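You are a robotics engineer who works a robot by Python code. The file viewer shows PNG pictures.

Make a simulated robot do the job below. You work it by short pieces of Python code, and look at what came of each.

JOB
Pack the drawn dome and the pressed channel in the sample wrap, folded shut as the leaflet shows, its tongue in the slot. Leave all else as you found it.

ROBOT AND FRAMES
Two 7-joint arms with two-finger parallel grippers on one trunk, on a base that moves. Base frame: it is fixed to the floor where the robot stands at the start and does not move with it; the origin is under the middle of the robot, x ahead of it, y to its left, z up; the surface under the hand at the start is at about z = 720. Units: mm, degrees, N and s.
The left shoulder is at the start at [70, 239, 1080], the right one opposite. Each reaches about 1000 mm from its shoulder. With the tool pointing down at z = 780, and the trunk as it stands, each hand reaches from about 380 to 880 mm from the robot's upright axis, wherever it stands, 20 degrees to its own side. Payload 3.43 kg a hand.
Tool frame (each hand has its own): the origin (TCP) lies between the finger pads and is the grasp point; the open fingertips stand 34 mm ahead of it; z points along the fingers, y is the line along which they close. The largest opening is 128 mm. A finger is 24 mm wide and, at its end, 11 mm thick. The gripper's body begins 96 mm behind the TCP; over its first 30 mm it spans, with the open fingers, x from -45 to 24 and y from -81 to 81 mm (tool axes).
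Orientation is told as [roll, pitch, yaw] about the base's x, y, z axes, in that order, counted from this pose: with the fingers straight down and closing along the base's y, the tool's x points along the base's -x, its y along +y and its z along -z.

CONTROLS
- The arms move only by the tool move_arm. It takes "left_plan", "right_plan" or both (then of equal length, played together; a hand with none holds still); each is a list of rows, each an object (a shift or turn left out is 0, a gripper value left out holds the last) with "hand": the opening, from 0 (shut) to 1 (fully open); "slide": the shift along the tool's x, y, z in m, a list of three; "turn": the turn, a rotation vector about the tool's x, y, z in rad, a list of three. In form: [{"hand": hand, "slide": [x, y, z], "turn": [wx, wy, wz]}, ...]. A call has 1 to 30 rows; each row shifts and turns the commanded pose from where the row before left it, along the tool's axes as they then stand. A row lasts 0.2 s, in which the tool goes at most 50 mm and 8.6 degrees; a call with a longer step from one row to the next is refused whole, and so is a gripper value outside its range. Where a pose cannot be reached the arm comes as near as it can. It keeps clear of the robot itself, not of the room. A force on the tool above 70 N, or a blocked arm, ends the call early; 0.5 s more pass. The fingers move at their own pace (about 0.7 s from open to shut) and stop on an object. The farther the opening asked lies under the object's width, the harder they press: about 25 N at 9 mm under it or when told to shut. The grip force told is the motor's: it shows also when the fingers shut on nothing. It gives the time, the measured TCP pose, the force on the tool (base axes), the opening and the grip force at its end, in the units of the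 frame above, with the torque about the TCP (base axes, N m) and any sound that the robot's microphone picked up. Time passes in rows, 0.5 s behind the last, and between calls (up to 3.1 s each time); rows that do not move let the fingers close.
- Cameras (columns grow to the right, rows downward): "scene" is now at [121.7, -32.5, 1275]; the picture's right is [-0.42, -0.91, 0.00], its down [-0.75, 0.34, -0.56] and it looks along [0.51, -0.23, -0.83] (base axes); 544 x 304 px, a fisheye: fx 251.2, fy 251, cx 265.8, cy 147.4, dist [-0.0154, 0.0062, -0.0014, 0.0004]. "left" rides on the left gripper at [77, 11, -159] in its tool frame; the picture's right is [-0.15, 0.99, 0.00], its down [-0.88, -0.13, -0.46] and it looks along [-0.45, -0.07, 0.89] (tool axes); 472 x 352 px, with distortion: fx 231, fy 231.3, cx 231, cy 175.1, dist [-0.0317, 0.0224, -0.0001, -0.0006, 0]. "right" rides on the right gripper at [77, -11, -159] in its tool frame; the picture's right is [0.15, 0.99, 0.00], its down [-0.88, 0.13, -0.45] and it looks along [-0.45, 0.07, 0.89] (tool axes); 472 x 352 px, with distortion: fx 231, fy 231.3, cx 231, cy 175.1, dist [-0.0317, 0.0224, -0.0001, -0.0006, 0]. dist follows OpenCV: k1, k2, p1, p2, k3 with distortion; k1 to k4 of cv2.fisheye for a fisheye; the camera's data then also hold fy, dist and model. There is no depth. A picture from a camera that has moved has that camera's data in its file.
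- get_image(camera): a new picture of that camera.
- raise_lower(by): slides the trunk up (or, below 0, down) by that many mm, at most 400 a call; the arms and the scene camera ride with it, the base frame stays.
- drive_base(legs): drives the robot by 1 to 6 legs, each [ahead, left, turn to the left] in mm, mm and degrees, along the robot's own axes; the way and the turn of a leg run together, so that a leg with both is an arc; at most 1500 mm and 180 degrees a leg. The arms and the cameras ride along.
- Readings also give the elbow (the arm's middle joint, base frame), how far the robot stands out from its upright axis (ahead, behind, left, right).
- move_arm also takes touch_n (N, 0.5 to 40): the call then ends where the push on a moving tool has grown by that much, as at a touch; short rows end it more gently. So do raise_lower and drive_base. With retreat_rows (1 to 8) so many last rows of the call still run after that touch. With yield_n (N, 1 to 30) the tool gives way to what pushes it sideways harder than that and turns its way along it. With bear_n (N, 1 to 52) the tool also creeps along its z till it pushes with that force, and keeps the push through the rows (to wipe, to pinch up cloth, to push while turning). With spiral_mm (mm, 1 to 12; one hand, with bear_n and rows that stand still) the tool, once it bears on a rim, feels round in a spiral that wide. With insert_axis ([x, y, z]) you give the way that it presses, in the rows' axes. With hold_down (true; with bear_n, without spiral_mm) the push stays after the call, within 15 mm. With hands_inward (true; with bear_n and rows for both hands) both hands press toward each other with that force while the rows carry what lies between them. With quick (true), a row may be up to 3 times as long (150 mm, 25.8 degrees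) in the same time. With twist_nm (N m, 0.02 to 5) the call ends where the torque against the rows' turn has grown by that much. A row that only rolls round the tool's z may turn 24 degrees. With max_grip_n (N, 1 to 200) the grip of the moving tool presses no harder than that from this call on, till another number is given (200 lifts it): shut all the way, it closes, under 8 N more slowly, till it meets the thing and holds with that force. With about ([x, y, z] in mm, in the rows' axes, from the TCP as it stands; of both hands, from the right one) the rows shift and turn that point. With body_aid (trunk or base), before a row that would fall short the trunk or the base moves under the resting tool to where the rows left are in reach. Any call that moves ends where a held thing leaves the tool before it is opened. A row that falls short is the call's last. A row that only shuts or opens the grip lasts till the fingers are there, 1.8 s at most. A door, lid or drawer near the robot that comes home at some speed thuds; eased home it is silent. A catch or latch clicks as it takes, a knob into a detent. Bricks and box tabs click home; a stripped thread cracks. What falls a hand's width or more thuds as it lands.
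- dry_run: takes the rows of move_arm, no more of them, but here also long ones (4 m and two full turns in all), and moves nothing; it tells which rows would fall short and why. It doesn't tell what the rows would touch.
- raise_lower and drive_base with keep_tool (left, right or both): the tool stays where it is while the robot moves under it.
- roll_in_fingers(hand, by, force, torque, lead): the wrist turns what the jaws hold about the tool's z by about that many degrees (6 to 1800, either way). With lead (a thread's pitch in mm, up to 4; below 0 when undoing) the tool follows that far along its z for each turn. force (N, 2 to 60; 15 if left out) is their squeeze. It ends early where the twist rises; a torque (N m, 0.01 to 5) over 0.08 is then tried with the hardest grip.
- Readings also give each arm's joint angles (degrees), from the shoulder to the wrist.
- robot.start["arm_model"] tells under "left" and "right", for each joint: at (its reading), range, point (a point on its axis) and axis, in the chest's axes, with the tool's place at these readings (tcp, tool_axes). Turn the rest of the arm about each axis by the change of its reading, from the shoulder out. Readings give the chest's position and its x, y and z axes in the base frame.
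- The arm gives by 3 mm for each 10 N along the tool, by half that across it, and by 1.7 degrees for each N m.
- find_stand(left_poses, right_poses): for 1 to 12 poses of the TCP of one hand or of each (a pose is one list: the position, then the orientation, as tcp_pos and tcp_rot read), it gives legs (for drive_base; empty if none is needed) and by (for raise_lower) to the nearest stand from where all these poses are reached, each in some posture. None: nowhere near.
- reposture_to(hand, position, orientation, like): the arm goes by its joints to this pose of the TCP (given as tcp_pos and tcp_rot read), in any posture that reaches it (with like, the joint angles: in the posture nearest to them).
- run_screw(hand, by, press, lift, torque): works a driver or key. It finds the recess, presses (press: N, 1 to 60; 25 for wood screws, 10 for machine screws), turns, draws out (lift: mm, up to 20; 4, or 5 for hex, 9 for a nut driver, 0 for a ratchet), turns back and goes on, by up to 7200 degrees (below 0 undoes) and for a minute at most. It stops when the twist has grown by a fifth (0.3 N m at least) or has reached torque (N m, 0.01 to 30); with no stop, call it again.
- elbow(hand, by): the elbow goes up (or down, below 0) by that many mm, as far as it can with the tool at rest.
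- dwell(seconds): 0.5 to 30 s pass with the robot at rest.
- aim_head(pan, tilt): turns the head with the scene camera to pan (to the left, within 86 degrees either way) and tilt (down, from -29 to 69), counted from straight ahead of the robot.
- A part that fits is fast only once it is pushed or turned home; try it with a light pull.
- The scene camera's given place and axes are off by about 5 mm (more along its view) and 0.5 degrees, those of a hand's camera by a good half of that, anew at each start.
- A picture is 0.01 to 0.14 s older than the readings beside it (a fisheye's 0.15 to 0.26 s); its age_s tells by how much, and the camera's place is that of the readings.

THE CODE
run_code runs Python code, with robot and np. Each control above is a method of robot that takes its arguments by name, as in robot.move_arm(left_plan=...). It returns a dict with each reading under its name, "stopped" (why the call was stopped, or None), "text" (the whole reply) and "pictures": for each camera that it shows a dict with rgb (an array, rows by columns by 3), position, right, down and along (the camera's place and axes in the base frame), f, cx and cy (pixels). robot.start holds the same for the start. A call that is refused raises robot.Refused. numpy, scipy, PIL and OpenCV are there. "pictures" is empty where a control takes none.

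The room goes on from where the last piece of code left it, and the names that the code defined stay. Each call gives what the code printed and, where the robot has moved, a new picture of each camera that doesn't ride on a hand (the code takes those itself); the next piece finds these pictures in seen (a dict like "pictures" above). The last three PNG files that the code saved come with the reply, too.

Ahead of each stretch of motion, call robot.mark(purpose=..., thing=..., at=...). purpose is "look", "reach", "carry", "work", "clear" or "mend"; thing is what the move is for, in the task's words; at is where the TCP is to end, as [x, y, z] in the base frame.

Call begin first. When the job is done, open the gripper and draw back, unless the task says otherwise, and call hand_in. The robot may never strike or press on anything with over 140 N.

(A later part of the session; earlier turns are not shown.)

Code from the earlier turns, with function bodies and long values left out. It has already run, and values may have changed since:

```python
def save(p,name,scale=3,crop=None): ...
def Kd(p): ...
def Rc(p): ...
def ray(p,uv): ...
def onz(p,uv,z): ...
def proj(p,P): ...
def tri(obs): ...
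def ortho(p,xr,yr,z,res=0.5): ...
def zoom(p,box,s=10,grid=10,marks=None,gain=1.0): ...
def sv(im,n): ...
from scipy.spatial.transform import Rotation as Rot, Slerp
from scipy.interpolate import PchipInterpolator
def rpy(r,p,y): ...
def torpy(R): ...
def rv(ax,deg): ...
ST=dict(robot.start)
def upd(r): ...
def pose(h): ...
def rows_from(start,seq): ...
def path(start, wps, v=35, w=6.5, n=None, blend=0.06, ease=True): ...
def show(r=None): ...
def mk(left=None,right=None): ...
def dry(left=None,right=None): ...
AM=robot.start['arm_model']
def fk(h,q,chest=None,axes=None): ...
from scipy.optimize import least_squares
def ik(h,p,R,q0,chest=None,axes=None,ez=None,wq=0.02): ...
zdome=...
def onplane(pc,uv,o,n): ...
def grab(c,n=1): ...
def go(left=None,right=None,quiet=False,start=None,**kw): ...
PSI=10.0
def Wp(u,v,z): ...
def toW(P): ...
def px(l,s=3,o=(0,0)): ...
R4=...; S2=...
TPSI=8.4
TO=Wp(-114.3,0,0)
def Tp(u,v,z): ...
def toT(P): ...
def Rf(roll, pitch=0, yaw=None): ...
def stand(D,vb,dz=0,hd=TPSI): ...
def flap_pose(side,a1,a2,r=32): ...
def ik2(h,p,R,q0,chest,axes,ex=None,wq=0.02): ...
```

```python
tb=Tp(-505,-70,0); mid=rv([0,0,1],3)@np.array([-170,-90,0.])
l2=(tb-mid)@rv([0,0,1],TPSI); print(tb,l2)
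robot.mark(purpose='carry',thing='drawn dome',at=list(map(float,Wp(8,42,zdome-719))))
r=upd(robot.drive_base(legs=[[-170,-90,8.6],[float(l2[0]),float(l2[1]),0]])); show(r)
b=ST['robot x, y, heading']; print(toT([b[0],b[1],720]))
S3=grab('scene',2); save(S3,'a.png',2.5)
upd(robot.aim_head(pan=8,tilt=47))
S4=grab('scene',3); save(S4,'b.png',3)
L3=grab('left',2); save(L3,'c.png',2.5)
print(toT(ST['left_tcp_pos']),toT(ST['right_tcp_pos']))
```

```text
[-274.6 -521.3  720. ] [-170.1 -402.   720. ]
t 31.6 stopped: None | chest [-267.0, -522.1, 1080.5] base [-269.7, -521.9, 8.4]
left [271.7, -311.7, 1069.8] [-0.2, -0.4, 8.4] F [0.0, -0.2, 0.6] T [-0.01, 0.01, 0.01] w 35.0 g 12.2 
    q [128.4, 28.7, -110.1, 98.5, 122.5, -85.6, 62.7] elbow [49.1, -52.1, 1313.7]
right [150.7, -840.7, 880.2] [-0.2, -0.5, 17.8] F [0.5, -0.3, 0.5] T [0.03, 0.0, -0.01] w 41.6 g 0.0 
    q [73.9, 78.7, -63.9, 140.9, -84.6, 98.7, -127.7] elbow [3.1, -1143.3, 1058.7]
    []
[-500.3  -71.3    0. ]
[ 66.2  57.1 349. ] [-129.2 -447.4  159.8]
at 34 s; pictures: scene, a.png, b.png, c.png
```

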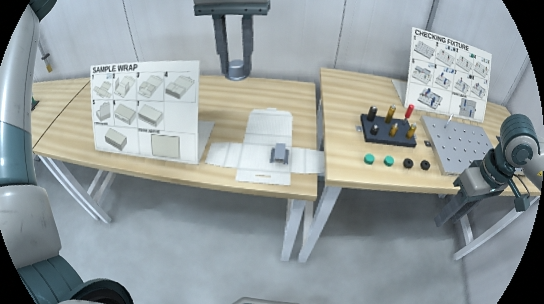

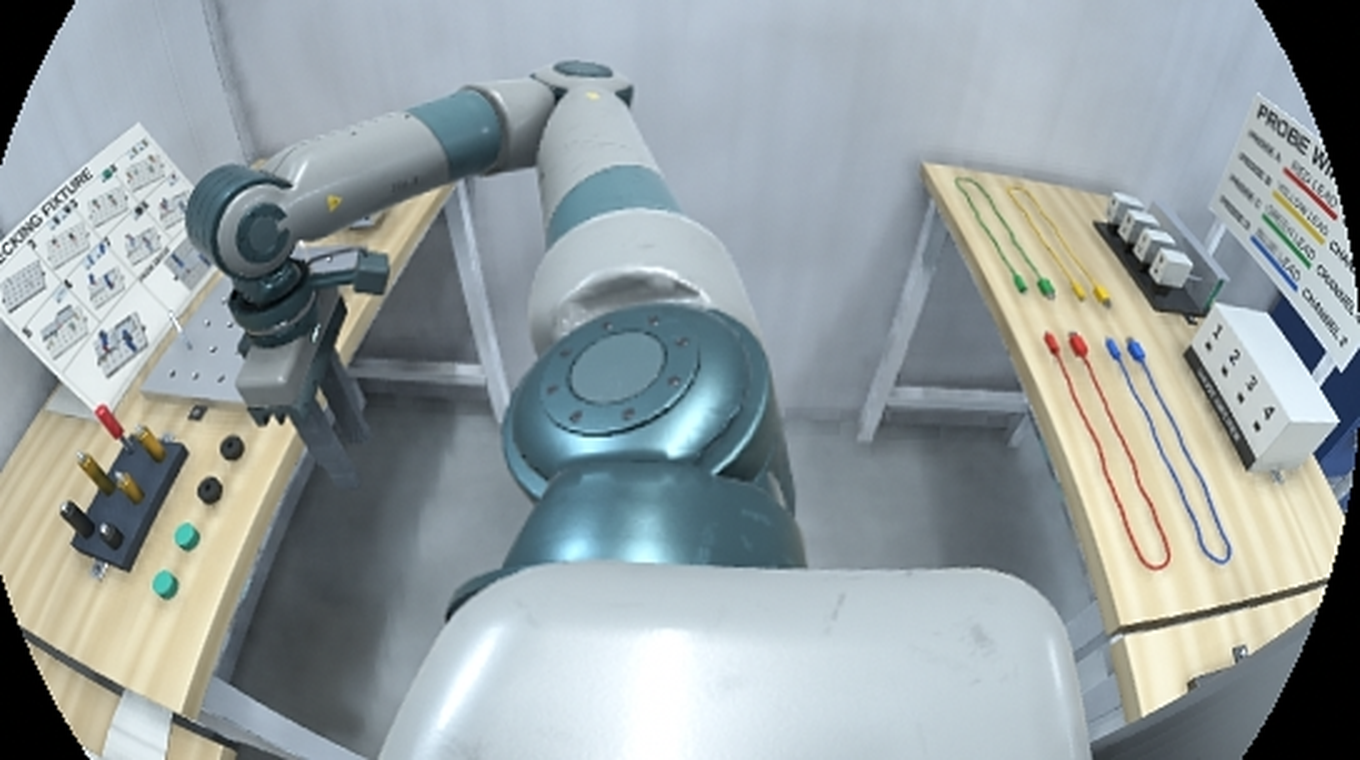

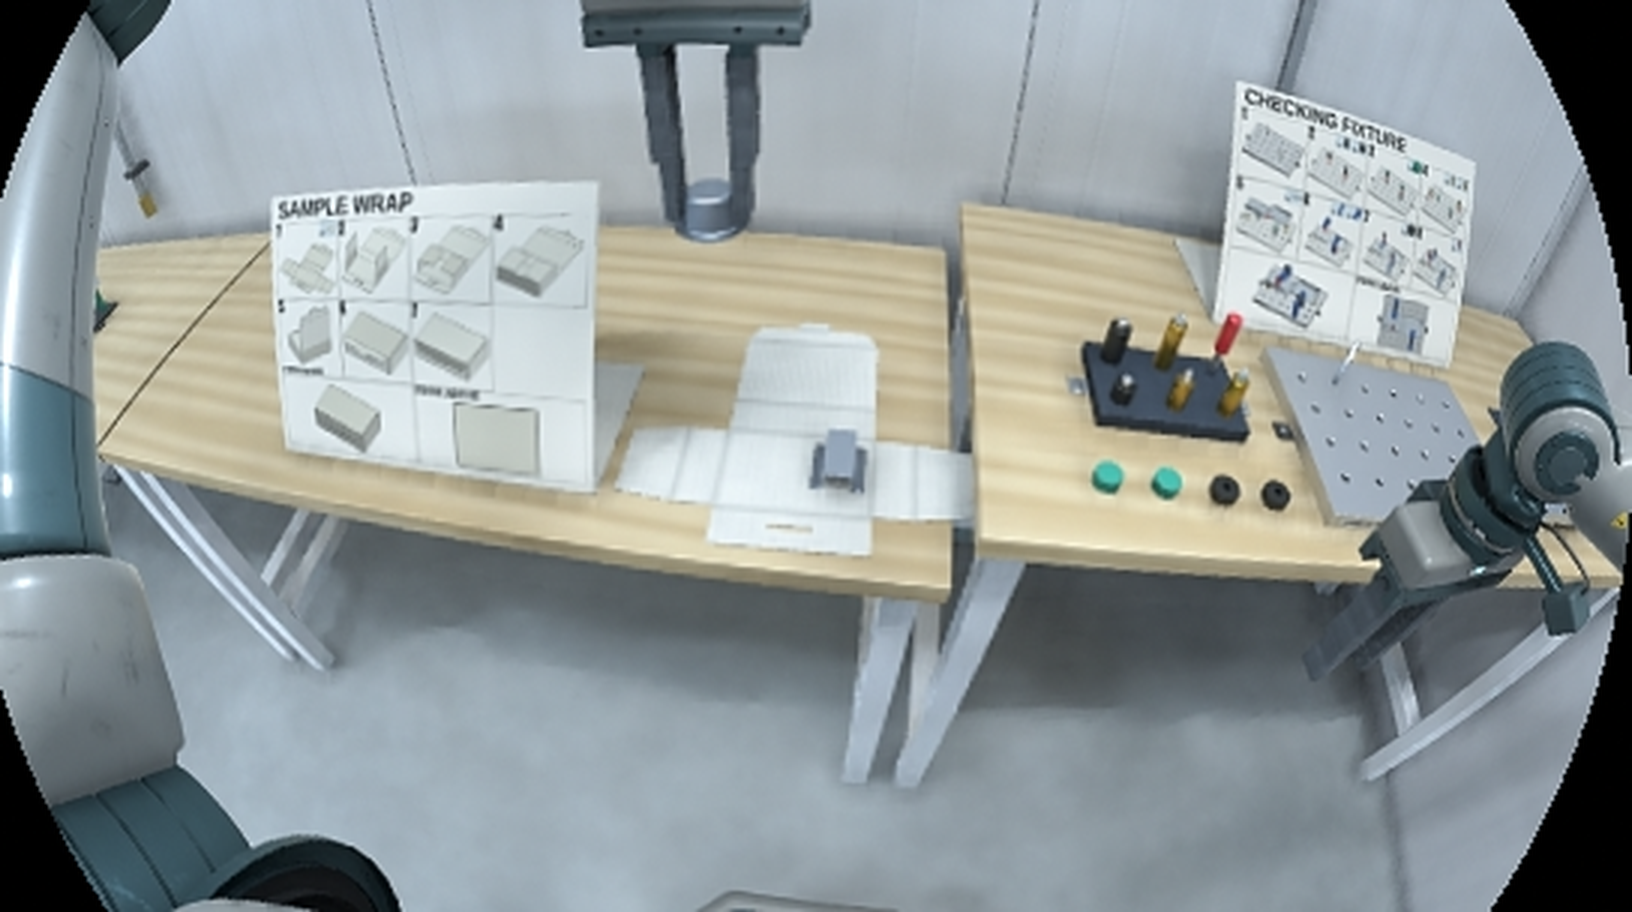

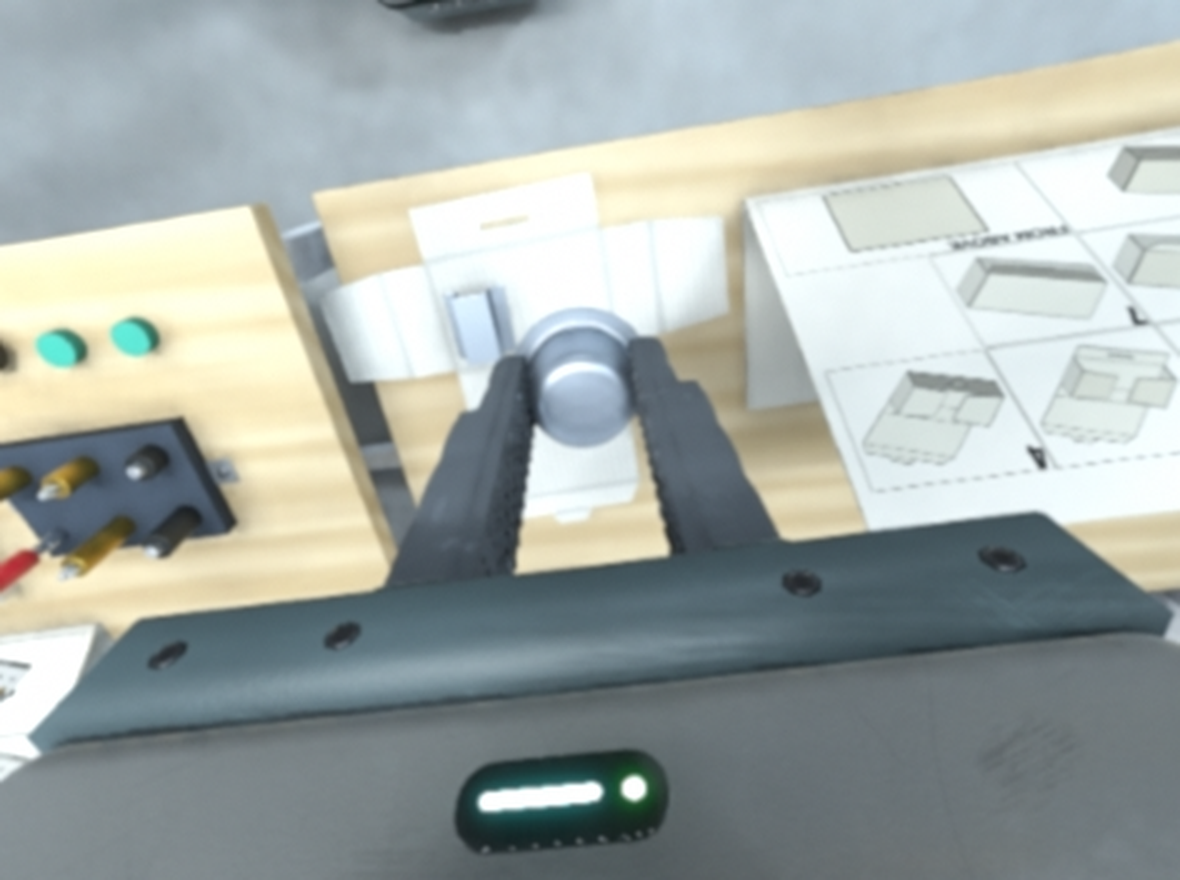

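```python
def blank(z=1):
    o=[(-93,75),(-93,-75),(-48.5,-75.5),(-48.5,-117),(-40.5,-175.5),(40.5,-175.5),(48.5,-117),(48.5,-75.5),(196.5,-75),(221.5,-64),(221.5,-20),(228,-20),(236,-14),(236,14),(228,20),(221.5,20),(221.5,64),(196.5,75),(48.5,75.5),(48.5,117),(40.5,175.5),(-40.5,175.5),(-48.5,117),(-48.5,75.5),(-93,75)]
    return [[Wp(u,v,z) for u,v in o],[Wp(u,v,z) for u,v in ((-72.2,21),(-72.2,-21),(-66.2,-21),(-66.2,21),(-72.2,21))]]
r=upd(robot.raise_lower(by=-60))
CMD={h:pose(h) for h in ('left','right')}
tg=Wp(10,42,zdome-719)
s=path(pose('left'),[(tg+[0,0,90],rpy(0,0,PSI)),(tg+[0,0,30],rpy(0,0,PSI))])
go(left=s+[s[-1]])
L4=grab('left',3); sv(zoom(L4,(0,0,472,260),3,grid=20,marks=blank()),'a.png')
print(toT(ST['left_elbow']))
```

```text
left meas-summed cmd [ 0.8  0.4 -3.1] [-0.   0.2 -0.5]
t 37.8 stopped: None | chest [-267.2, -521.0, 1019.0] base [-269.7, -521.9, 8.5]
left [330.7, -314.9, 790.6] [0.0, 0.2, 9.5] F [0.5, -0.2, -0.9] T [0.03, -0.03, -0.02] w 35.0 g 12.4 
    q [109.7, 24.3, -118.5, 95.9, 107.0, -69.0, 65.2] elbow [125.0, -71.7, 1141.8]
right [151.4, -840.8, 820.2] [-0.2, -0.5, 17.9] F [0.1, 0.0, 1.7] T [0.02, -0.01, -0.01] w 41.6 g 0.0 
    q [74.4, 78.7, -64.4, 141.0, -84.5, 98.6, -127.6] elbow [4.2, -1142.2, 1002.8]
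    ["left joints allow a turn about the tool's z of: [240.0, -120.0]"]
[-44.  316.4 421.8]
at 38 s; pictures: scene, a.png
```

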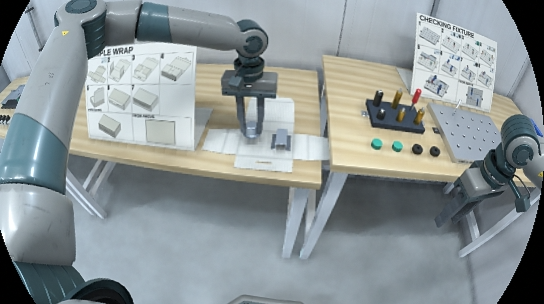

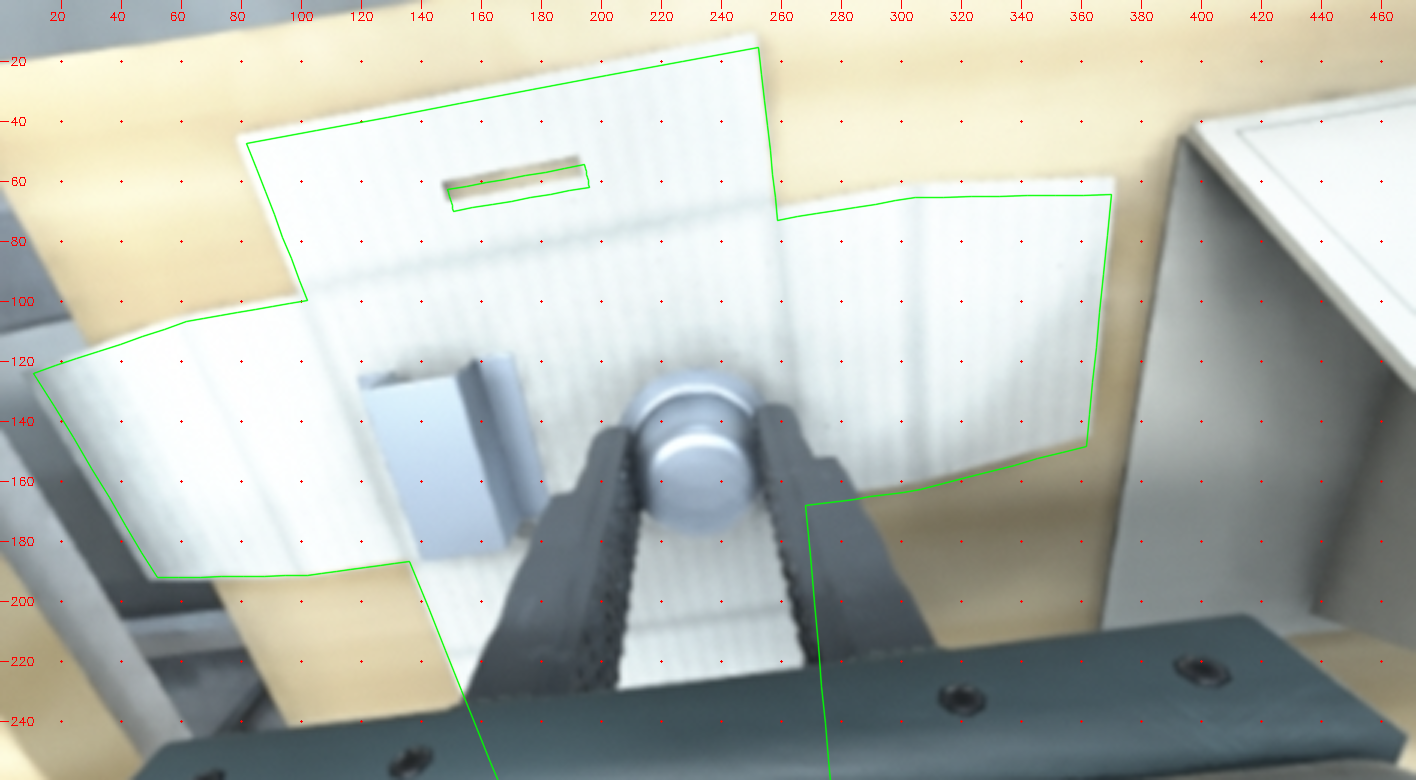

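```python
WC=Wp(-1.5,-0.3,0)
tg=Wp(9,42,zdome-719)
s=path(pose('left'),[(tg+[0,0,-3],rpy(0,0,PSI))],v=8)
go(left=s,touch_n=3)
p,R=pose('left'); print(toW(p),p[2]-zdome)
if p[2]-zdome<4:
    robot.mark(purpose='clear',thing='drawn dome',at=list(map(float,p+[0,0,35])))
    go(left=[(p,R,46)],quiet=True)
    robot.mark(purpose='reach',thing='sample wrap',at=list(map(float,Wp(55,0,35))))
    Rd=rpy(0,0,PSI)
    s=path(pose('left'),[(Wp(14,42,82),Rd,46),(Wp(55,0,85),Rd,0),(Wp(55,0,48),Rd,0)],v=14,blend=0.04)
    go(left=s+[s[-1]])
    L5=grab('left',3); sv(zoom(L5,(0,0,472,260),3,grid=20,marks=blank()),'a.png')
```

```text
left meas-summed cmd [0. 0. 0.] [0. 0. 0.]
t 40.0 stopped: stopped in row 6 (left hand): the force on the tool changed by as much as was asked; the commanded pose now lies on the row's line, as far along as the tool got | chest [-267.2, -521.0, 1019.0] base [-269.7, -521.9, 8.5]
left [326.2, -315.7, 764.8] [0.2, -0.1, 10.5] F [0.3, -0.6, -0.3] T [0.01, 0.02, 0.0] w 35.0 g 11.7 
    q [107.7, 24.3, -119.5, 97.1, 104.1, -66.9, 68.1] elbow [124.3, -67.8, 1127.7]
right [151.4, -840.8, 820.1] [-0.2, -0.5, 17.9] F [0.1, -0.5, 0.2] T [-0.01, 0.01, 0.0] w 41.6 g 0.0 
    q [74.4, 78.7, -64.4, 140.9, -84.5, 98.6, -127.6] elbow [4.2, -1142.2, 1002.8]
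    ["left joints allow a turn about the tool's z of: [240.0, -110.0]", "stopped in row 6 (left hand): the force on the tool changed by as much as was asked; the commanded pose now lies on the row's line, as far along as the tool got"]
[ 7.8 42.6 44.8] 2.099999999999909
left meas-summed cmd [ 1.8 -1.2  0.1] [-0.1  0.2 -0.3]
t 43.5 stopped: None | chest [-267.0, -522.4, 1018.8] base [-269.7, -521.9, 8.5]
left [381.4, -349.7, 769.0] [0.2, 0.2, 9.7] F [0.4, -1.1, 0.7] T [0.01, -0.02, -0.01] w 0.0 g 19.0 
    q [104.7, 17.2, -116.7, 83.2, 107.5, -70.5, 61.1] elbow [155.1, -116.2, 1110.9]
right [151.4, -840.8, 820.2] [-0.2, -0.5, 17.9] F [0.5, -0.6, 0.1] T [-0.01, 0.01, 0.03] w 41.6 g 0.0 
    q [74.5, 78.6, -64.3, 141.0, -84.4, 98.7, -127.6] elbow [4.2, -1142.2, 1002.8]
    ["left joints allow a turn about the tool's z of: [230.0, -120.0]"]
at 43 s; pictures: scene, a.png
```

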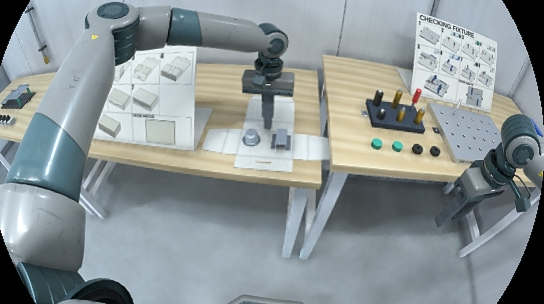

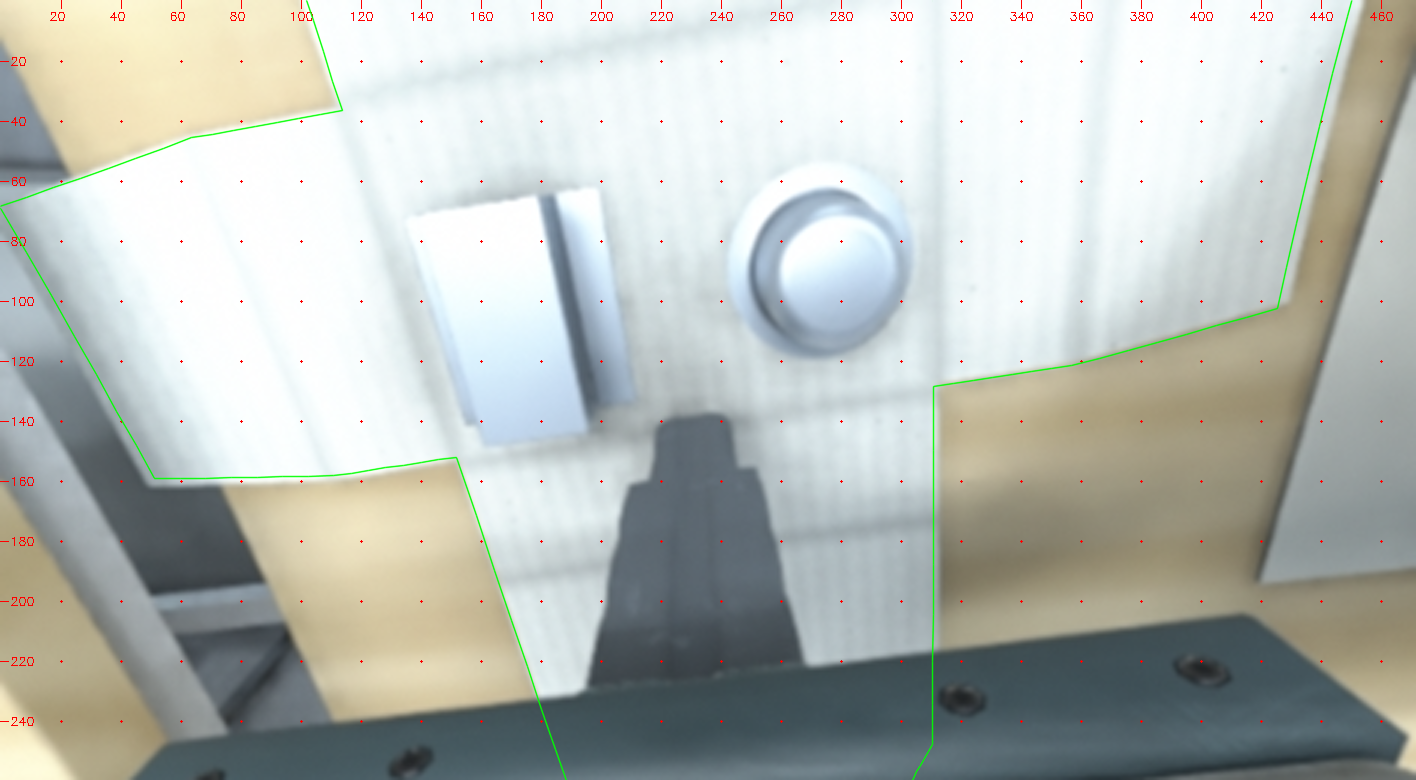

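```python
Rd=rpy(0,0,PSI)
robot.mark(purpose='work',thing='sample wrap',at=list(map(float,Wp(55-93,8,35))))
go(left=[(Wp(55,0,43),Rd)]*3,bear_n=7,hold_down=True)
p,R=pose('left'); print(toW(p))
L6=grab('left',2)
d=rv([0,0,1],PSI)@np.array([-93,9,0.])
s=path((p,R),[(p+d,R)],v=10)
go(left=s+[s[-1]],bear_n=7,hold_down=True)
p2,R=pose('left'); WC=WC+(p2-p)*[1,1,0]
L7=grab('left',3); sv(zoom(L7,(0,0,472,260),3,grid=20,marks=blank(2.5)),'a.png')
S5=grab('scene',3); sv(zoom(S5,(170,90,370,230),7,marks=blank(2)),'b.png')
```

```text
left meas-summed cmd [0. 0. 0.] [0. 0. 0.]
t 44.4 stopped: None | chest [-267.5, -521.8, 1019.2] base [-269.7, -521.9, 8.5]
left [378.3, -348.2, 755.7] [-0.1, -0.2, 10.2] F [-1.7, -0.5, 4.2] T [0.0, 0.11, 0.02] w 0.0 g 18.5 
    q [103.7, 17.6, -117.0, 84.1, 106.1, -69.0, 62.4] elbow [153.1, -115.8, 1103.4]
right [150.9, -840.9, 820.5] [-0.2, -0.5, 17.9] F [-0.1, 0.1, -0.5] T [0.02, -0.01, -0.02] w 41.6 g 0.1 
    q [74.5, 78.6, -64.3, 141.0, -84.4, 98.7, -127.6] elbow [4.8, -1140.7, 1003.3]
    ["left joints allow a turn about the tool's z of: [230.0, -120.0]"]
[53.4  1.5 35.7]
left meas-summed cmd [0. 0. 0.] [0. 0. 0.]
t 47.3 stopped: None | chest [-267.3, -521.6, 1019.1] base [-269.7, -521.9, 8.5]
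left [285.5, -355.7, 756.9] [-0.1, -0.5, 10.3] F [1.7, -0.1, 5.9] T [0.0, -0.01, 0.03] w 0.0 g 18.8 
    q [107.0, 22.8, -117.7, 104.7, 100.2, -66.1, 78.1] elbow [134.7, -79.9, 1122.8]
right [151.3, -840.8, 820.2] [-0.2, -0.5, 17.9] F [-0.6, 1.0, -0.3] T [-0.01, -0.01, -0.02] w 41.6 g 0.1 
    q [74.5, 78.6, -64.3, 140.9, -84.4, 98.7, -127.6] elbow [4.8, -1140.7, 1003.3]
    ["left joints allow a turn about the tool's z of: [250.0, -110.0]"]
at 47 s; pictures: scene, a.png, b.png
```

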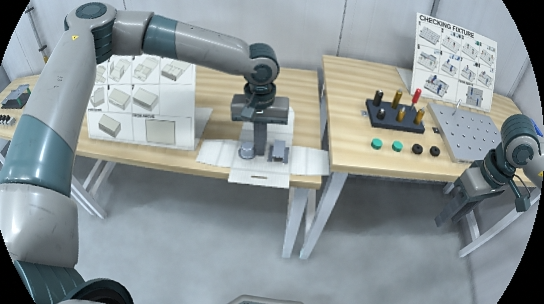

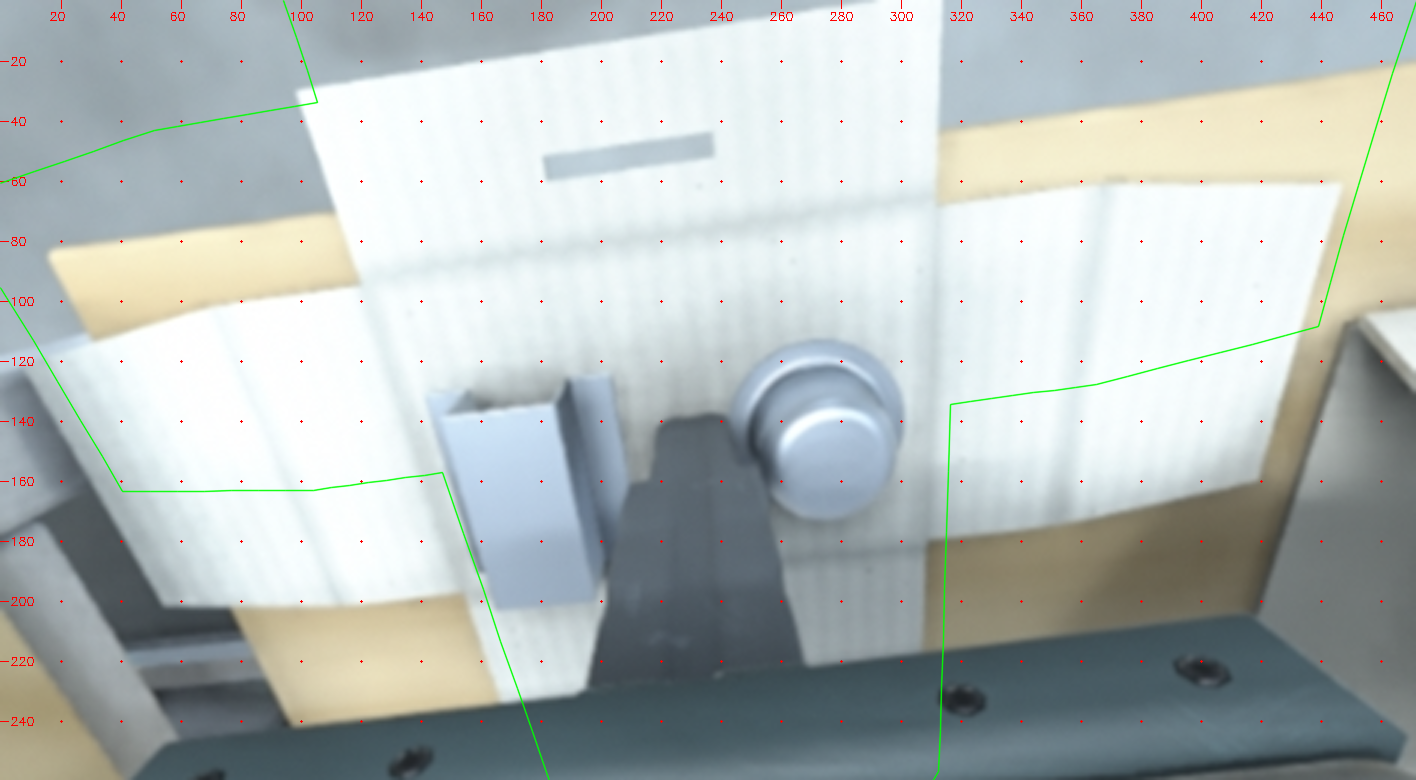

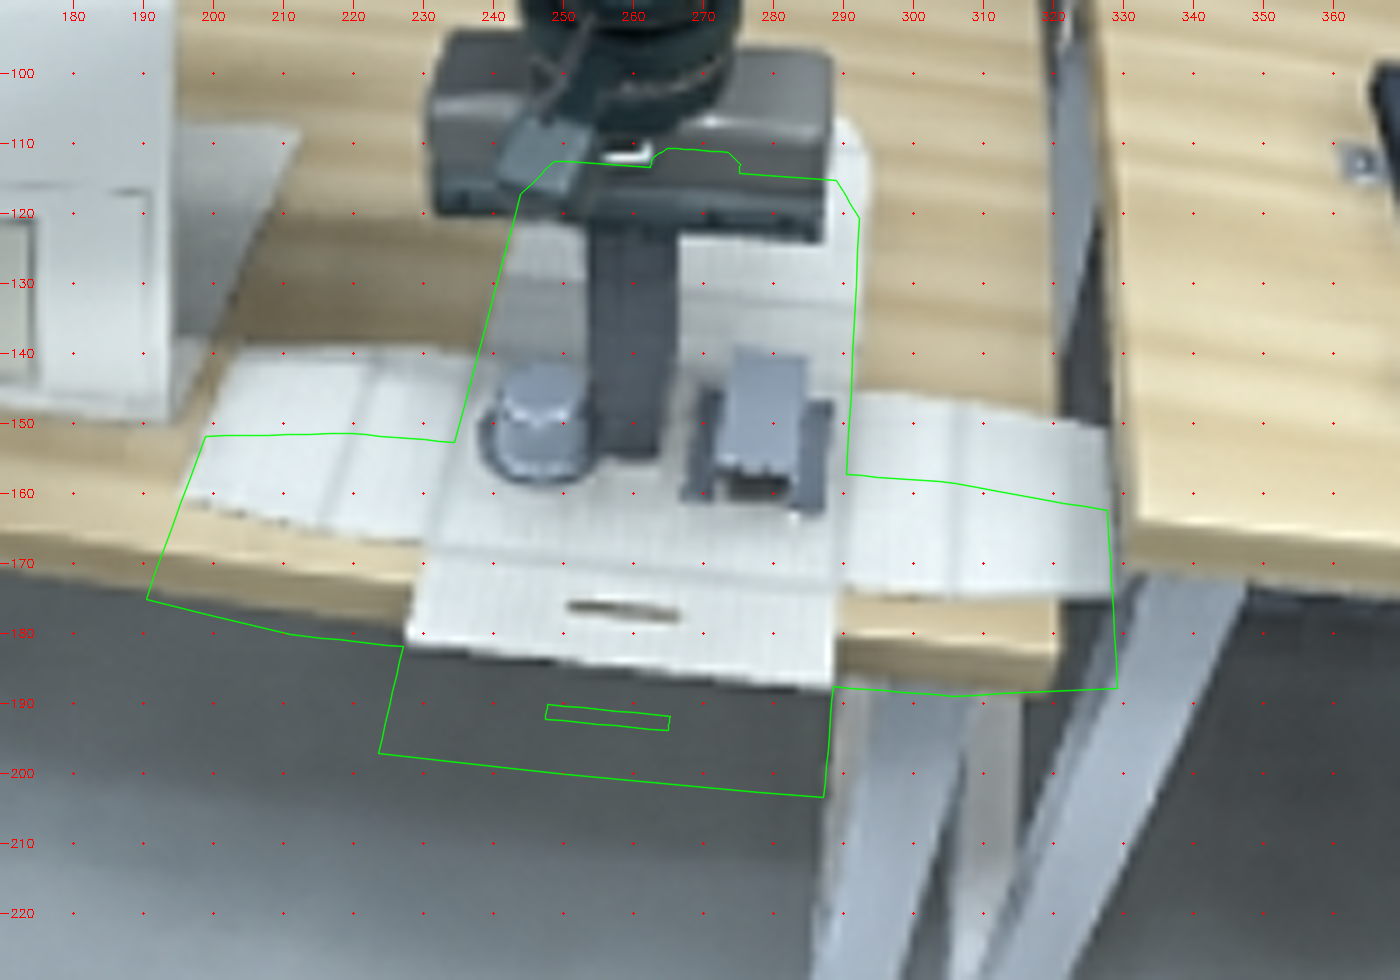

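```python
def fitW(pc,pairs,z=2.5,setit=True,freez=False):
    global WC,PSI
    uv=np.array([a for a,b in pairs]); M=np.array([b for a,b in pairs],float)
    if M.shape[1]==2: M=np.c_[M,np.full(len(M),z)]
    def f(x): return (proj(pc,np.array([x[0],x[1],720+(x[3] if freez else 0)])+M@rv([0,0,1],x[2]).T)-uv).ravel()
    s=least_squares(f,[WC[0],WC[1],PSI]+([0] if freez else [])); print('fit',s.x,'res',np.abs(s.fun).max(),'T',toT([s.x[0],s.x[1],720]))
    if setit: WC=np.array([s.x[0],s.x[1],720]); PSI=float(s.x[2])
    return s.x
prs=list(zip(px([(296,90),(360,285),(940,206),(1343,182),(1258,482),(928,541),(165,606),(543,156),(713,132)]),[(-93,-75),(-48.5,-75.5),(-48.5,75.5),(-40.5,175.5),(40.5,175.5),(48.5,75.5),(40.5,-175.5),(-72.2,-21),(-72.2,21)]))
fitW(L7,prs,freez=True)
print('edge',toT(onz(L7,px([(52,249),(330,212),(945,130),(1410,62)]),721)))
def jpath(h,q1,n=11):
    q0=np.array(ST[h+'_joint angles'])
    for t in np.linspace(0,1,n):
        P,T=fk(h,q0+(q1-q0)*t); print(round(t,1),'tip',toT(P[-1]+T[:,2]*34),'cam',toT(P[-1]+T@[90,0,-159]),'wrist',toT(P[5]),'elbow',toT(P[3]))
pre=Wp(-74-34-60,-50,1.5)
q,P,e=ik2('right',pre,Rf(90),[10,20,-65,130,115,75,150],np.array(ST['chest position']),ST['chest axes'],ex=150); print(q,e,toT(P[3]),toT(P[5]))
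jpath('right',q)
```

```text
fit [ 276.3 -364.     9.2    1.5] res 0.9977491931112112 T [63.   5.1  0. ]
edge [[  -2.4 -149.7    1. ]
 [  -2.8  -74.1    1. ]
 [  -3.3   82.     1. ]
 [  -4.   188.4    1. ]]
[ 21.5  12.3 -93.3 127.2 108.2 100.5 157.6] 6.211626261488458 [-278.4 -369.   -96.9] [-334.1  -50.4    1.4]
0.0 tip [-132.3 -446.4   69. ] cam [-223.6 -460.8  260.9] wrist [-135.8 -445.9  339. ] elbow [-320.4 -723.6  283. ]
0.1 tip [-227.8 -379.    51. ] cam [-224.9 -390.3  263.6] wrist [-112.7 -415.3  292.5] elbow [-278.3 -707.6  254.3]
0.2 tip [-313.  -334.8   84.1] cam [-203.1 -327.6  266.4] wrist [ -99.9 -380.9  243.3] elbow [-243.  -686.2  218.8]
0.3 tip [-362.8 -312.9  151.8] cam [-176.  -270.2  244.6] wrist [ -97.8 -343.1  193.6] elbow [-215.7 -659.6  178.1]
0.4 tip [-363.4 -306.3  228.8] cam [-170.8 -219.8  200.5] wrist [-106.6 -302.8  145.5] elbow [-197.4 -628.3  133.9]
0.5 tip [-315.6 -303.5  288.6] cam [-197.5 -184.6  157.2] wrist [-125.8 -260.7  101.3] elbow [-188.6 -592.6   88.1]
0.6 tip [-234.4 -292.4  310. ] cam [-237.9 -172.1  134.3] wrist [-154.7 -217.5   63.2] elbow [-189.5 -553.2   42.7]
0.7 tip [-144.2 -263.   283.3] cam [-262.7 -179.   127.6] wrist [-191.8 -174.1   32.8] elbow [-199.8 -510.5   -0.2]
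0.8 tip [ -72.  -210.4  211.7] cam [-259.3 -188.4  112.8] wrist [-235.4 -131.3   11.8] elbow [-218.8 -465.1  -38.9]
0.9 tip [ -40.9 -135.9  110.2] cam [-245.4 -178.9   69.2] wrist [-283.5  -89.8    1.1] elbow [-245.4 -417.7  -71.6]
1.0 tip [-64.1 -46.7   1.5] cam [-255.9 -139.3    1.5] wrist [-334.1  -50.4    1.4] elbow [-278.4 -369.   -96.9]
at 47 s; pictures: none, as the robot has not moved
```

```python
def turn_path(n,p1,yaw1):
    p0,R0=pose('right'); out=[]
    sp=np.ones(n); sp[[0,-1]]=.4; sp[[1,-2]]=.75; tt=np.cumsum(sp)/sp.sum()
    y0=ST['right_tcp_rot'][2]
    for t in tt:
        R=Rf(-180+270*t,90*(1-t),y0+(yaw1-y0)*t)
        out.append((p0+(p1-p0)*t,R,24))
    return out
print(torpy(Rf(-180,90,17.9)))
pre=Wp(-74-34-35,-50,1.5)
s=turn_path(12,pre,PSI)
g=Wp(-74-34,-50,1.5); d=rv([0,0,1],PSI)@np.array([-44,4,0.])
s+=[(g,Rf(90)),(g+d,Rf(90))]
def fp(side,a1,a2,u=-28,r=32,z0=1.5):
    v,z=flap_pose(side,a1,a2,r); return Wp(u-34,v,z-1+z0),Rf(side*(a1+a2-90))
for side in (-1,1):
    for a1,a2 in ((0,0),(50,0),(100,0),(90,50),(90,90)):
        p,R=fp(side,a1,a2); s.append((p+d,R))
    p,R=fp(side,90,90,u=-60); s.append((p+d,R))
r=dry(right=s)
```

```text
[ 0.  -0.  17.9]
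right hand would fall short: row 2, 3, 4, 5, 6, 7, 8, 9, 10, 11, 12, 13, 14, 15, 16, 17, 18, 19, 20, 21, 22, 23, 24, 25, 26 (row 2: joint 4 at its end (1 is at the shoulder); short by 24.0 mm and 16.0 degrees; another posture of the arm reaches the last pose; with body_aid the robot looks for a place from which the rows are in reach)
at 47 s; pictures: scene
```

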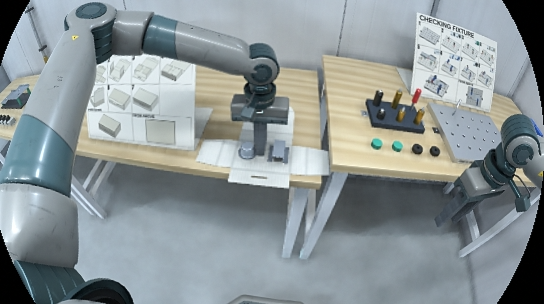

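```python
ch=dict(chest=np.array(ST['chest position']),axes=ST['chest axes'])
pre=Wp(-74-34-40,45,1.5)
q,P,e=ik2('right',pre,Rf(90,0,PSI+15),[20,5,-75,115,-65,-75,-30],ex=200,**ch); print(q,e,toT(P[3]),toT(P[5]))
jpath('right',q)
q0=np.array(ST['right_joint angles'])
def jrows(h,q1,n,hand=None):
    q0=np.array(ST[h+'_joint angles']); P0,T0=fk(h,q0); p,R=pose(h); out=[]
    sp=np.ones(n); sp[[0,-1]]=.4; sp[[1,-2]]=.75; tt=np.cumsum(sp)/sp.sum()
    for t in tt:
        P,T=fk(h,q0+(q1-q0)*t); out.append((P[-1]+(p-P0[-1])*(1-t),T,hand))
    return out
s=jrows('right',q,12,24)
g=Wp(-74-34,50,1.5)
s+=[(g,Rf(90,0,PSI+15)),(g+d,Rf(90,0,PSI+15))]
def fp(side,a1,a2,u=-28,r=32,z0=1.5):
    v,z=flap_pose(side,a1,a2,r); return Wp(u-34,v,z-1+z0),Rf(180+side*(a1+a2-90))
for side in (1,-1):
    for a1,a2 in ((0,0),(50,0),(100,0),(90,50),(90,90)):
        p,R=fp(side,a1,a2); s.append((p+d,R))
    p,R=fp(side,90,90,u=-55); s.append((p+d,R))
r=dry(right=s)
```

```text
[ 21.7   8.1 -89.5 122.  -63.6 -83.4 -22.5] 2.810078675352152 [-273.4 -337.5  -98.5] [-309.8  -16.6    1.5]
0.0 tip [-132.3 -446.4   69. ] cam [-223.6 -460.8  260.9] wrist [-135.8 -445.9  339. ] elbow [-320.4 -723.6  283. ]
0.1 tip [-117.5 -327.2   38.8] cam [-201.6 -394.4  222.6] wrist [-109.4 -414.8  294.1] elbow [-275.6 -706.5  253.6]
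0.2 tip [-117.1 -212.9   34.4] cam [-188.3 -325.4  200.6] wrist [ -92.9 -379.1  245.8] elbow [-237.9 -683.2  217. ]
0.3 tip [-119.6 -113.7   51.6] cam [-177.3 -262.6  192.5] wrist [ -87.2 -339.4  196.2] elbow [-208.8 -654.2  175. ]
0.4 tip [-115.6  -35.8   80.9] cam [-163.5 -211.8  190.8] wrist [ -92.6 -296.4  147.8] elbow [-189.3 -619.8  129.5]
0.5 tip [-100.8   18.9  110.1] cam [-146.  -174.8  185.9] wrist [-108.9 -250.8  102.9] elbow [-179.9 -580.7   82.7]
0.6 tip [-76.8  52.2 127.3] cam [-129.  -149.9  169.3] wrist [-135.2 -203.6   63.9] elbow [-180.9 -537.5   36.7]
0.7 tip [-50.2  67.9 124.6] cam [-120.2 -132.8  137.6] wrist [-170.4 -155.7   32.7] elbow [-191.7 -490.9   -6.3]
0.8 tip [-30.9  71.1  99.5] cam [-127.8 -118.4   93.2] wrist [-212.7 -108.    11.2] elbow [-211.6 -441.5  -44.3]
0.9 tip [-28.5  66.4  55.5] cam [-157.8 -102.4   44.2] wrist [-259.9  -61.3    0.5] elbow [-239.4 -390.1  -75.5]
1.0 tip [-50.2  57.5   1.5] cam [-211.1  -82.1    1.5] wrist [-309.8  -16.6    1.5] elbow [-273.4 -337.5  -98.5]
right hand would fall short: row 15, 16 (row 15: the arm would meet the robot's body; short by 73.0 mm and 10.0 degrees; another posture of the arm reaches the last pose; with body_aid the robot looks for a place from which the rows are in reach)
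at 47 s; pictures: scene
```

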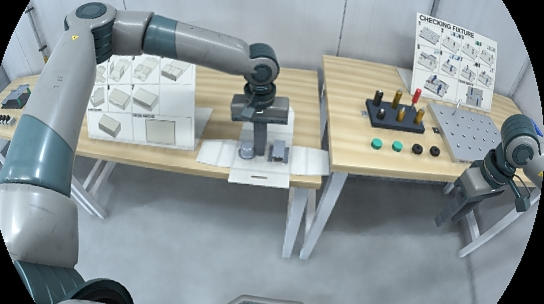

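```python
for sh in ([0,80,0],[-15,90,0],[-15,90,40],[-15,110,40],[-15,70,40]):
    off=-rv([0,0,1],TPSI)@np.array(sh,float)
    q,P,e=ik2('right',pre+off,Rf(90,0,PSI),[20,5,-75,115,-65,-75,-30],ex=200,**ch)
    s=jrows('right',q,12,24)
    s+=[(g+off,Rf(90)),(g+d+off,Rf(90))]
    for side in (1,-1):
        p,R=fp(side,0,0,u=-55); s.append((p+d+off,R))
        for a1,a2 in ((0,0),(50,0),(105,0),(90,50),(75,105)):
            p,R=fp(side,a1,a2); s.append((p+d+off,R))
        p,R=fp(side,90,90,u=-55); s.append((p+d+off,R))
    print(sh,q); r=dry(right=s)
```

```text
[0, 80, 0] [  23.3   10.4  -92.3  124.7  -69.4 -100.3  -21.7]
right hand would fall short: row 15, 24 (row 15: the arm would meet the robot's body; short by 8.0 mm and 0.0 degrees; another posture of the arm reaches the last pose; with body_aid the robot looks for a place from which the rows are in reach)
[-15, 90, 0] [ 20.9  12.  -87.8 125.1 -69.1 -95.5 -22.3]
right hand would fall short: row 15 (row 15: the arm would meet the robot's body; short by 22.0 mm and 0.0 degrees; another posture of the arm reaches the last pose; with body_aid the robot looks for a place from which the rows are in reach)
[-15, 90, 40] [ 21.2  13.4 -90.6 119.7 -69.6 -95.4 -15. ]
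right hand would fall short: row 15 (row 15: the arm would meet the robot's body; short by 8.0 mm and 0.0 degrees; another posture of the arm reaches the last pose; with body_aid the robot looks for a place from which the rows are in reach)
[-15, 110, 40] [ 21.4  16.2 -90.8 121.8 -69.5 -95.4 -14.3]
every row is in reach
[-15, 70, 40] [ 21.   10.6 -90.4 117.4 -69.7 -95.5 -15.6]
right hand would fall short: row 15 (row 15: the arm would meet the robot's body; short by 32.0 mm and 0.0 degrees; another posture of the arm reaches the last pose; with body_aid the robot looks for a place from which the rows are in reach)
at 47 s; pictures: scene
```

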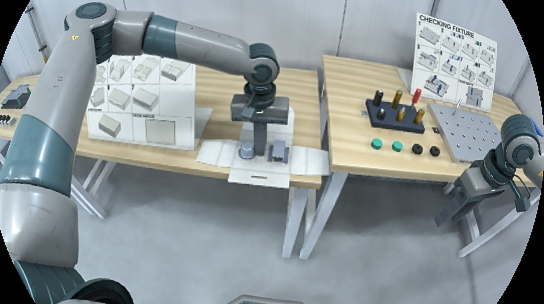

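```python
robot.mark(purpose='reach',thing='sample wrap, front panel',at=list(map(float,g)))
p,R=pose('left'); go(left=[(p+[0,0,5],R)],quiet=True)
upd(robot.raise_lower(by=40))
r=upd(robot.drive_base(legs=[[-5,112,0]],keep_tool='left')); show(r)
CMD={h:pose(h) for h in ('left','right')}
b=ST['robot x, y, heading']; print(toT([b[0],b[1],720]),toT(ST['left_tcp_pos']))
ch=dict(chest=np.array(ST['chest position']),axes=ST['chest axes'])
pre=Wp(-74-34-38,50,1.5)
q,P,e=ik2('right',pre,Rf(90,0,PSI),[20,5,-75,115,-65,-75,-30],ex=200,**ch); print(q,e)
jpath('right',q)
```

```text
t 52.3 stopped: None | chest [-288.3, -411.2, 1058.6] base [-292.4, -415.6, 8.2]
left [285.7, -354.4, 799.0] [-0.1, -0.3, 10.3] F [-0.6, 0.1, -0.2] T [-0.03, -0.02, -0.01] w 0.0 g 18.5 
    q [104.8, 9.2, -113.9, 94.6, 103.4, -67.8, 81.8] elbow [149.1, -64.1, 1155.5]
right [130.3, -730.0, 860.9] [-0.2, -0.5, 17.9] F [1.1, 0.2, 0.4] T [-0.03, -0.01, 0.0] w 41.6 g 0.1 
    q [74.1, 78.5, -63.8, 141.0, -84.4, 98.9, -127.4] elbow [-18.4, -1031.0, 1040.9]
    []
[-507.2   37.1    0. ] [73.6 13.2 79. ]
[ 22.7  15.7 -93.4 122.  -69.5 -98.  -14.1] 2.941307913563824
0.0 tip [-137.4 -333.7  108.4] cam [-228.6 -348.   300.3] wrist [-140.8 -333.1  378.4] elbow [-324.5 -611.1  321.6]
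0.1 tip [-118.9 -214.9   78.5] cam [-206.6 -281.7  260.7] wrist [-115.7 -305.9  332.7] elbow [-284.8 -596.   293.8]
0.2 tip [-112.5 -102.8   75.5] cam [-191.6 -214.1  238.9] wrist [-100.  -274.6  283.4] elbow [-251.2 -576.   259.8]
0.3 tip [-107.1   -8.5   93.7] cam [-177.4 -155.   231.3] wrist [ -94.6 -239.7  232.6] elbow [-225.1 -551.4  220.9]
0.4 tip [-94.6  61.4 122.2] cam [-159.9 -111.   228.8] wrist [ -99.7 -201.8  182.2] elbow [-207.1 -522.4  178.6]
0.5 tip [-72.3 104.6 147.7] cam [-139.7  -83.8  220.6] wrist [-115.4 -161.6  134.6] elbow [-197.9 -489.4  134.7]
0.6 tip [-43.6 123.1 158.5] cam [-122.7  -70.6  198. ] wrist [-141.  -119.7   91.7] elbow [-197.5 -453.    90.9]
0.7 tip [-16.8 121.4 147.3] cam [-117.8  -65.8  158.4] wrist [-175.5  -76.8   55.5] elbow [-205.9 -413.5   48.9]
0.8 tip [ -2.4 105.3 112.9] cam [-133.2  -62.5  105.9] wrist [-217.5  -33.8   27.6] elbow [-222.4 -371.4   10.4]
0.9 tip [-10.2  81.   60.9] cam [-173.8  -54.9   49.8] wrist [-265.2    8.7    9.3] elbow [-246.3 -327.3  -23.1]
1.0 tip [-46.7  53.6   1.5] cam [-238.5  -39.     1.5] wrist [-316.7   50.     1.5] elbow [-276.4 -281.6  -50.3]
at 52 s; pictures: scene
```

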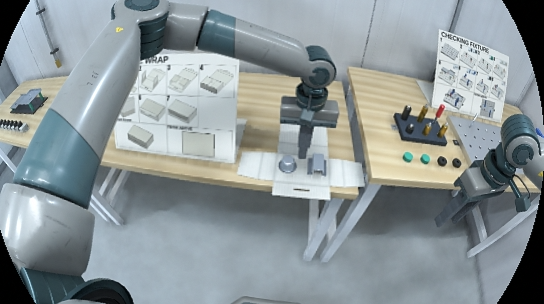

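```python
def way(n):
    s=jrows('right',q,n,26); out=[]
    sp=np.ones(n); sp[[0,-1]]=.4; sp[[1,-2]]=.75; tt=np.cumsum(sp)/sp.sum()
    p0,R0=pose('right'); t0=toT(p0+R0[:,2]*34); t1=toT(pre+Rf(90)[:,2]*34)
    f=PchipInterpolator([0,.2,.4,.6,.8,1],[t0,[-110,-130,55],[-88,5,60],[-68,48,70],[-56,54,45],t1])
    for t,(p,R,h) in zip(tt,s):
        if t>.999: R=Rf(90)
        out.append((Tp(*f(t))-R[:,2]*34,R,h))
    return out
s=way(12)+[(g,Rf(90)),(g+d,Rf(90))]
for side in (1,-1):
    p,R=fp(side,0,0,u=-55); s.append((p+d,R))
    for a1,a2 in ((0,0),(50,0),(105,0),(90,50),(75,105)):
        p,R=fp(side,a1,a2); s.append((p+d,R))
    p,R=fp(side,90,90,u=-55); s.append((p+d,R))
r=dry(right=s)
s=way(30); rr=rows_from(pose('right'),s)
print(max(np.linalg.norm(x['slide']) for x in rr),np.degrees(max(np.linalg.norm(x['turn']) for x in rr)))
r=dry(right=s)
qq=np.array(ST['right_joint angles'])
for p,R,h in s[::2]:
    qq,P,e=ik('right',p,R,qq,**ch); print(qq,'wrist',toT(P[5]),'elb',toT(P[3]),'cam',toT(p+R@[90,0,-159]),round(e,1))
```

```text
right hand would fall short: row 11, 12, 13, 14, 15, 16, 17, 18, 19, 20, 21, 22, 24, 25, 26, 27, 28 (row 11: the arm would meet the robot's body; short by 16.0 mm and 20.0 degrees; another posture of the arm reaches the last pose; with body_aid the robot looks for a place from which the rows are in reach)
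0.03804821550428011 9.570869391639645
right hand would fall short: row 27, 28, 29, 30 (row 27: the arm would meet the robot's body; short by 8.0 mm and 11.0 degrees; another posture of the arm reaches the last pose; with body_aid the robot looks for a place from which the rows are in reach)
[  73.    77.8  -64.1  140.5  -84.4   96.  -126.3] wrist [-135.9 -331.2  371. ] elb [-320.1 -609.7  317.8] cam [-224.1 -340.9  292.4] 0.0
[  68.3   74.8  -65.   139.8  -83.8   83.6 -119.8] wrist [-124.1 -318.   339.3] elb [-301.9 -602.8  299.5] cam [-214.2 -303.4  263.8] 0.0
[  62.    71.5  -65.8  137.4  -82.8   69.5 -114.6] wrist [-108.3 -307.6  296. ] elb [-286.7 -594.   273.6] cam [-200.3 -265.6  234.4] 0.0
[  55.9   68.3  -66.   134.1  -79.1   56.6 -111.2] wrist [ -94.6 -299.6  252.4] elb [-276.7 -584.4  245.7] cam [-185.5 -233.9  214.5] 0.0
[  49.4   64.2  -65.8  131.   -73.9   44.7 -108.4] wrist [ -86.7 -284.6  204.3] elb [-267.7 -570.2  210.5] cam [-171.3 -202.   197.3] 0.0
[  41.5   59.7  -64.4  128.   -66.3   34.2 -108.2] wrist [ -87.8 -266.4  151.4] elb [-267.4 -552.3  167.4] cam [-159.1 -175.7  178.5] 0.0
[  30.2   55.1  -58.4  125.1  -54.9   27.8 -111.8] wrist [ -99.1 -252.8   98.6] elb [-288.2 -532.5  115.9] cam [-149.9 -163.9  158.2] 0.0
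[  18.4   48.9  -50.7  123.3  -45.    23.8 -113.5] wrist [-120.4 -232.9   52.7] elb [-323.2 -503.3   60.3] cam [-144.7 -155.1  138.6] 0.0
[   7.7   41.5  -43.8  122.6  -37.2   20.2 -113.1] wrist [-150.7 -206.6   15.8] elb [-369.6 -464.1    9.4] cam [-145.  -147.8  118.5] 0.0
[  -2.3   33.2  -37.8  122.7  -31.1   16.8 -111.8] wrist [-187.6 -176.5  -12.6] elb [-426.8 -414.7  -31.2] cam [-152.  -142.5   95.2] 0.0
[ -11.3   23.4  -33.1  122.7  -26.3   13.4 -110.2] wrist [-226.5 -139.1  -32.9] elb [-488.8 -350.8  -58.8] cam [-164.7 -132.8   68. ] 0.0
[ -19.2   12.6  -29.6  123.   -22.7    9.7 -108.7] wrist [-263.   -96.2  -40.7] elb [-549.1 -274.   -68.5] cam [-182.1 -118.2   43. ] 0.0
[ -26.5    0.5  -26.9  123.6  -20.3    5.8 -107.5] wrist [-292.9  -50.   -34.6] elb [-601.8 -185.6  -57.7] cam [-202.3  -98.3   24.4] 0.0
[ -33.4  -13.   -24.6  123.5  -19.1    3.  -107. ] wrist [-312.6   -1.8  -20. ] elb [-639.8  -86.7  -23.4] cam [-222.6  -72.5   10.6] 0.0
[-30.1 -10.  -35.3 122.6 -91.6 -22.  -27.5] wrist [-319.5   40.4   -2.6] elb [-623.5 -103.5  -36.7] cam [-238.3  -45.6    2.7] 0.1
at 52 s; pictures: scene
```

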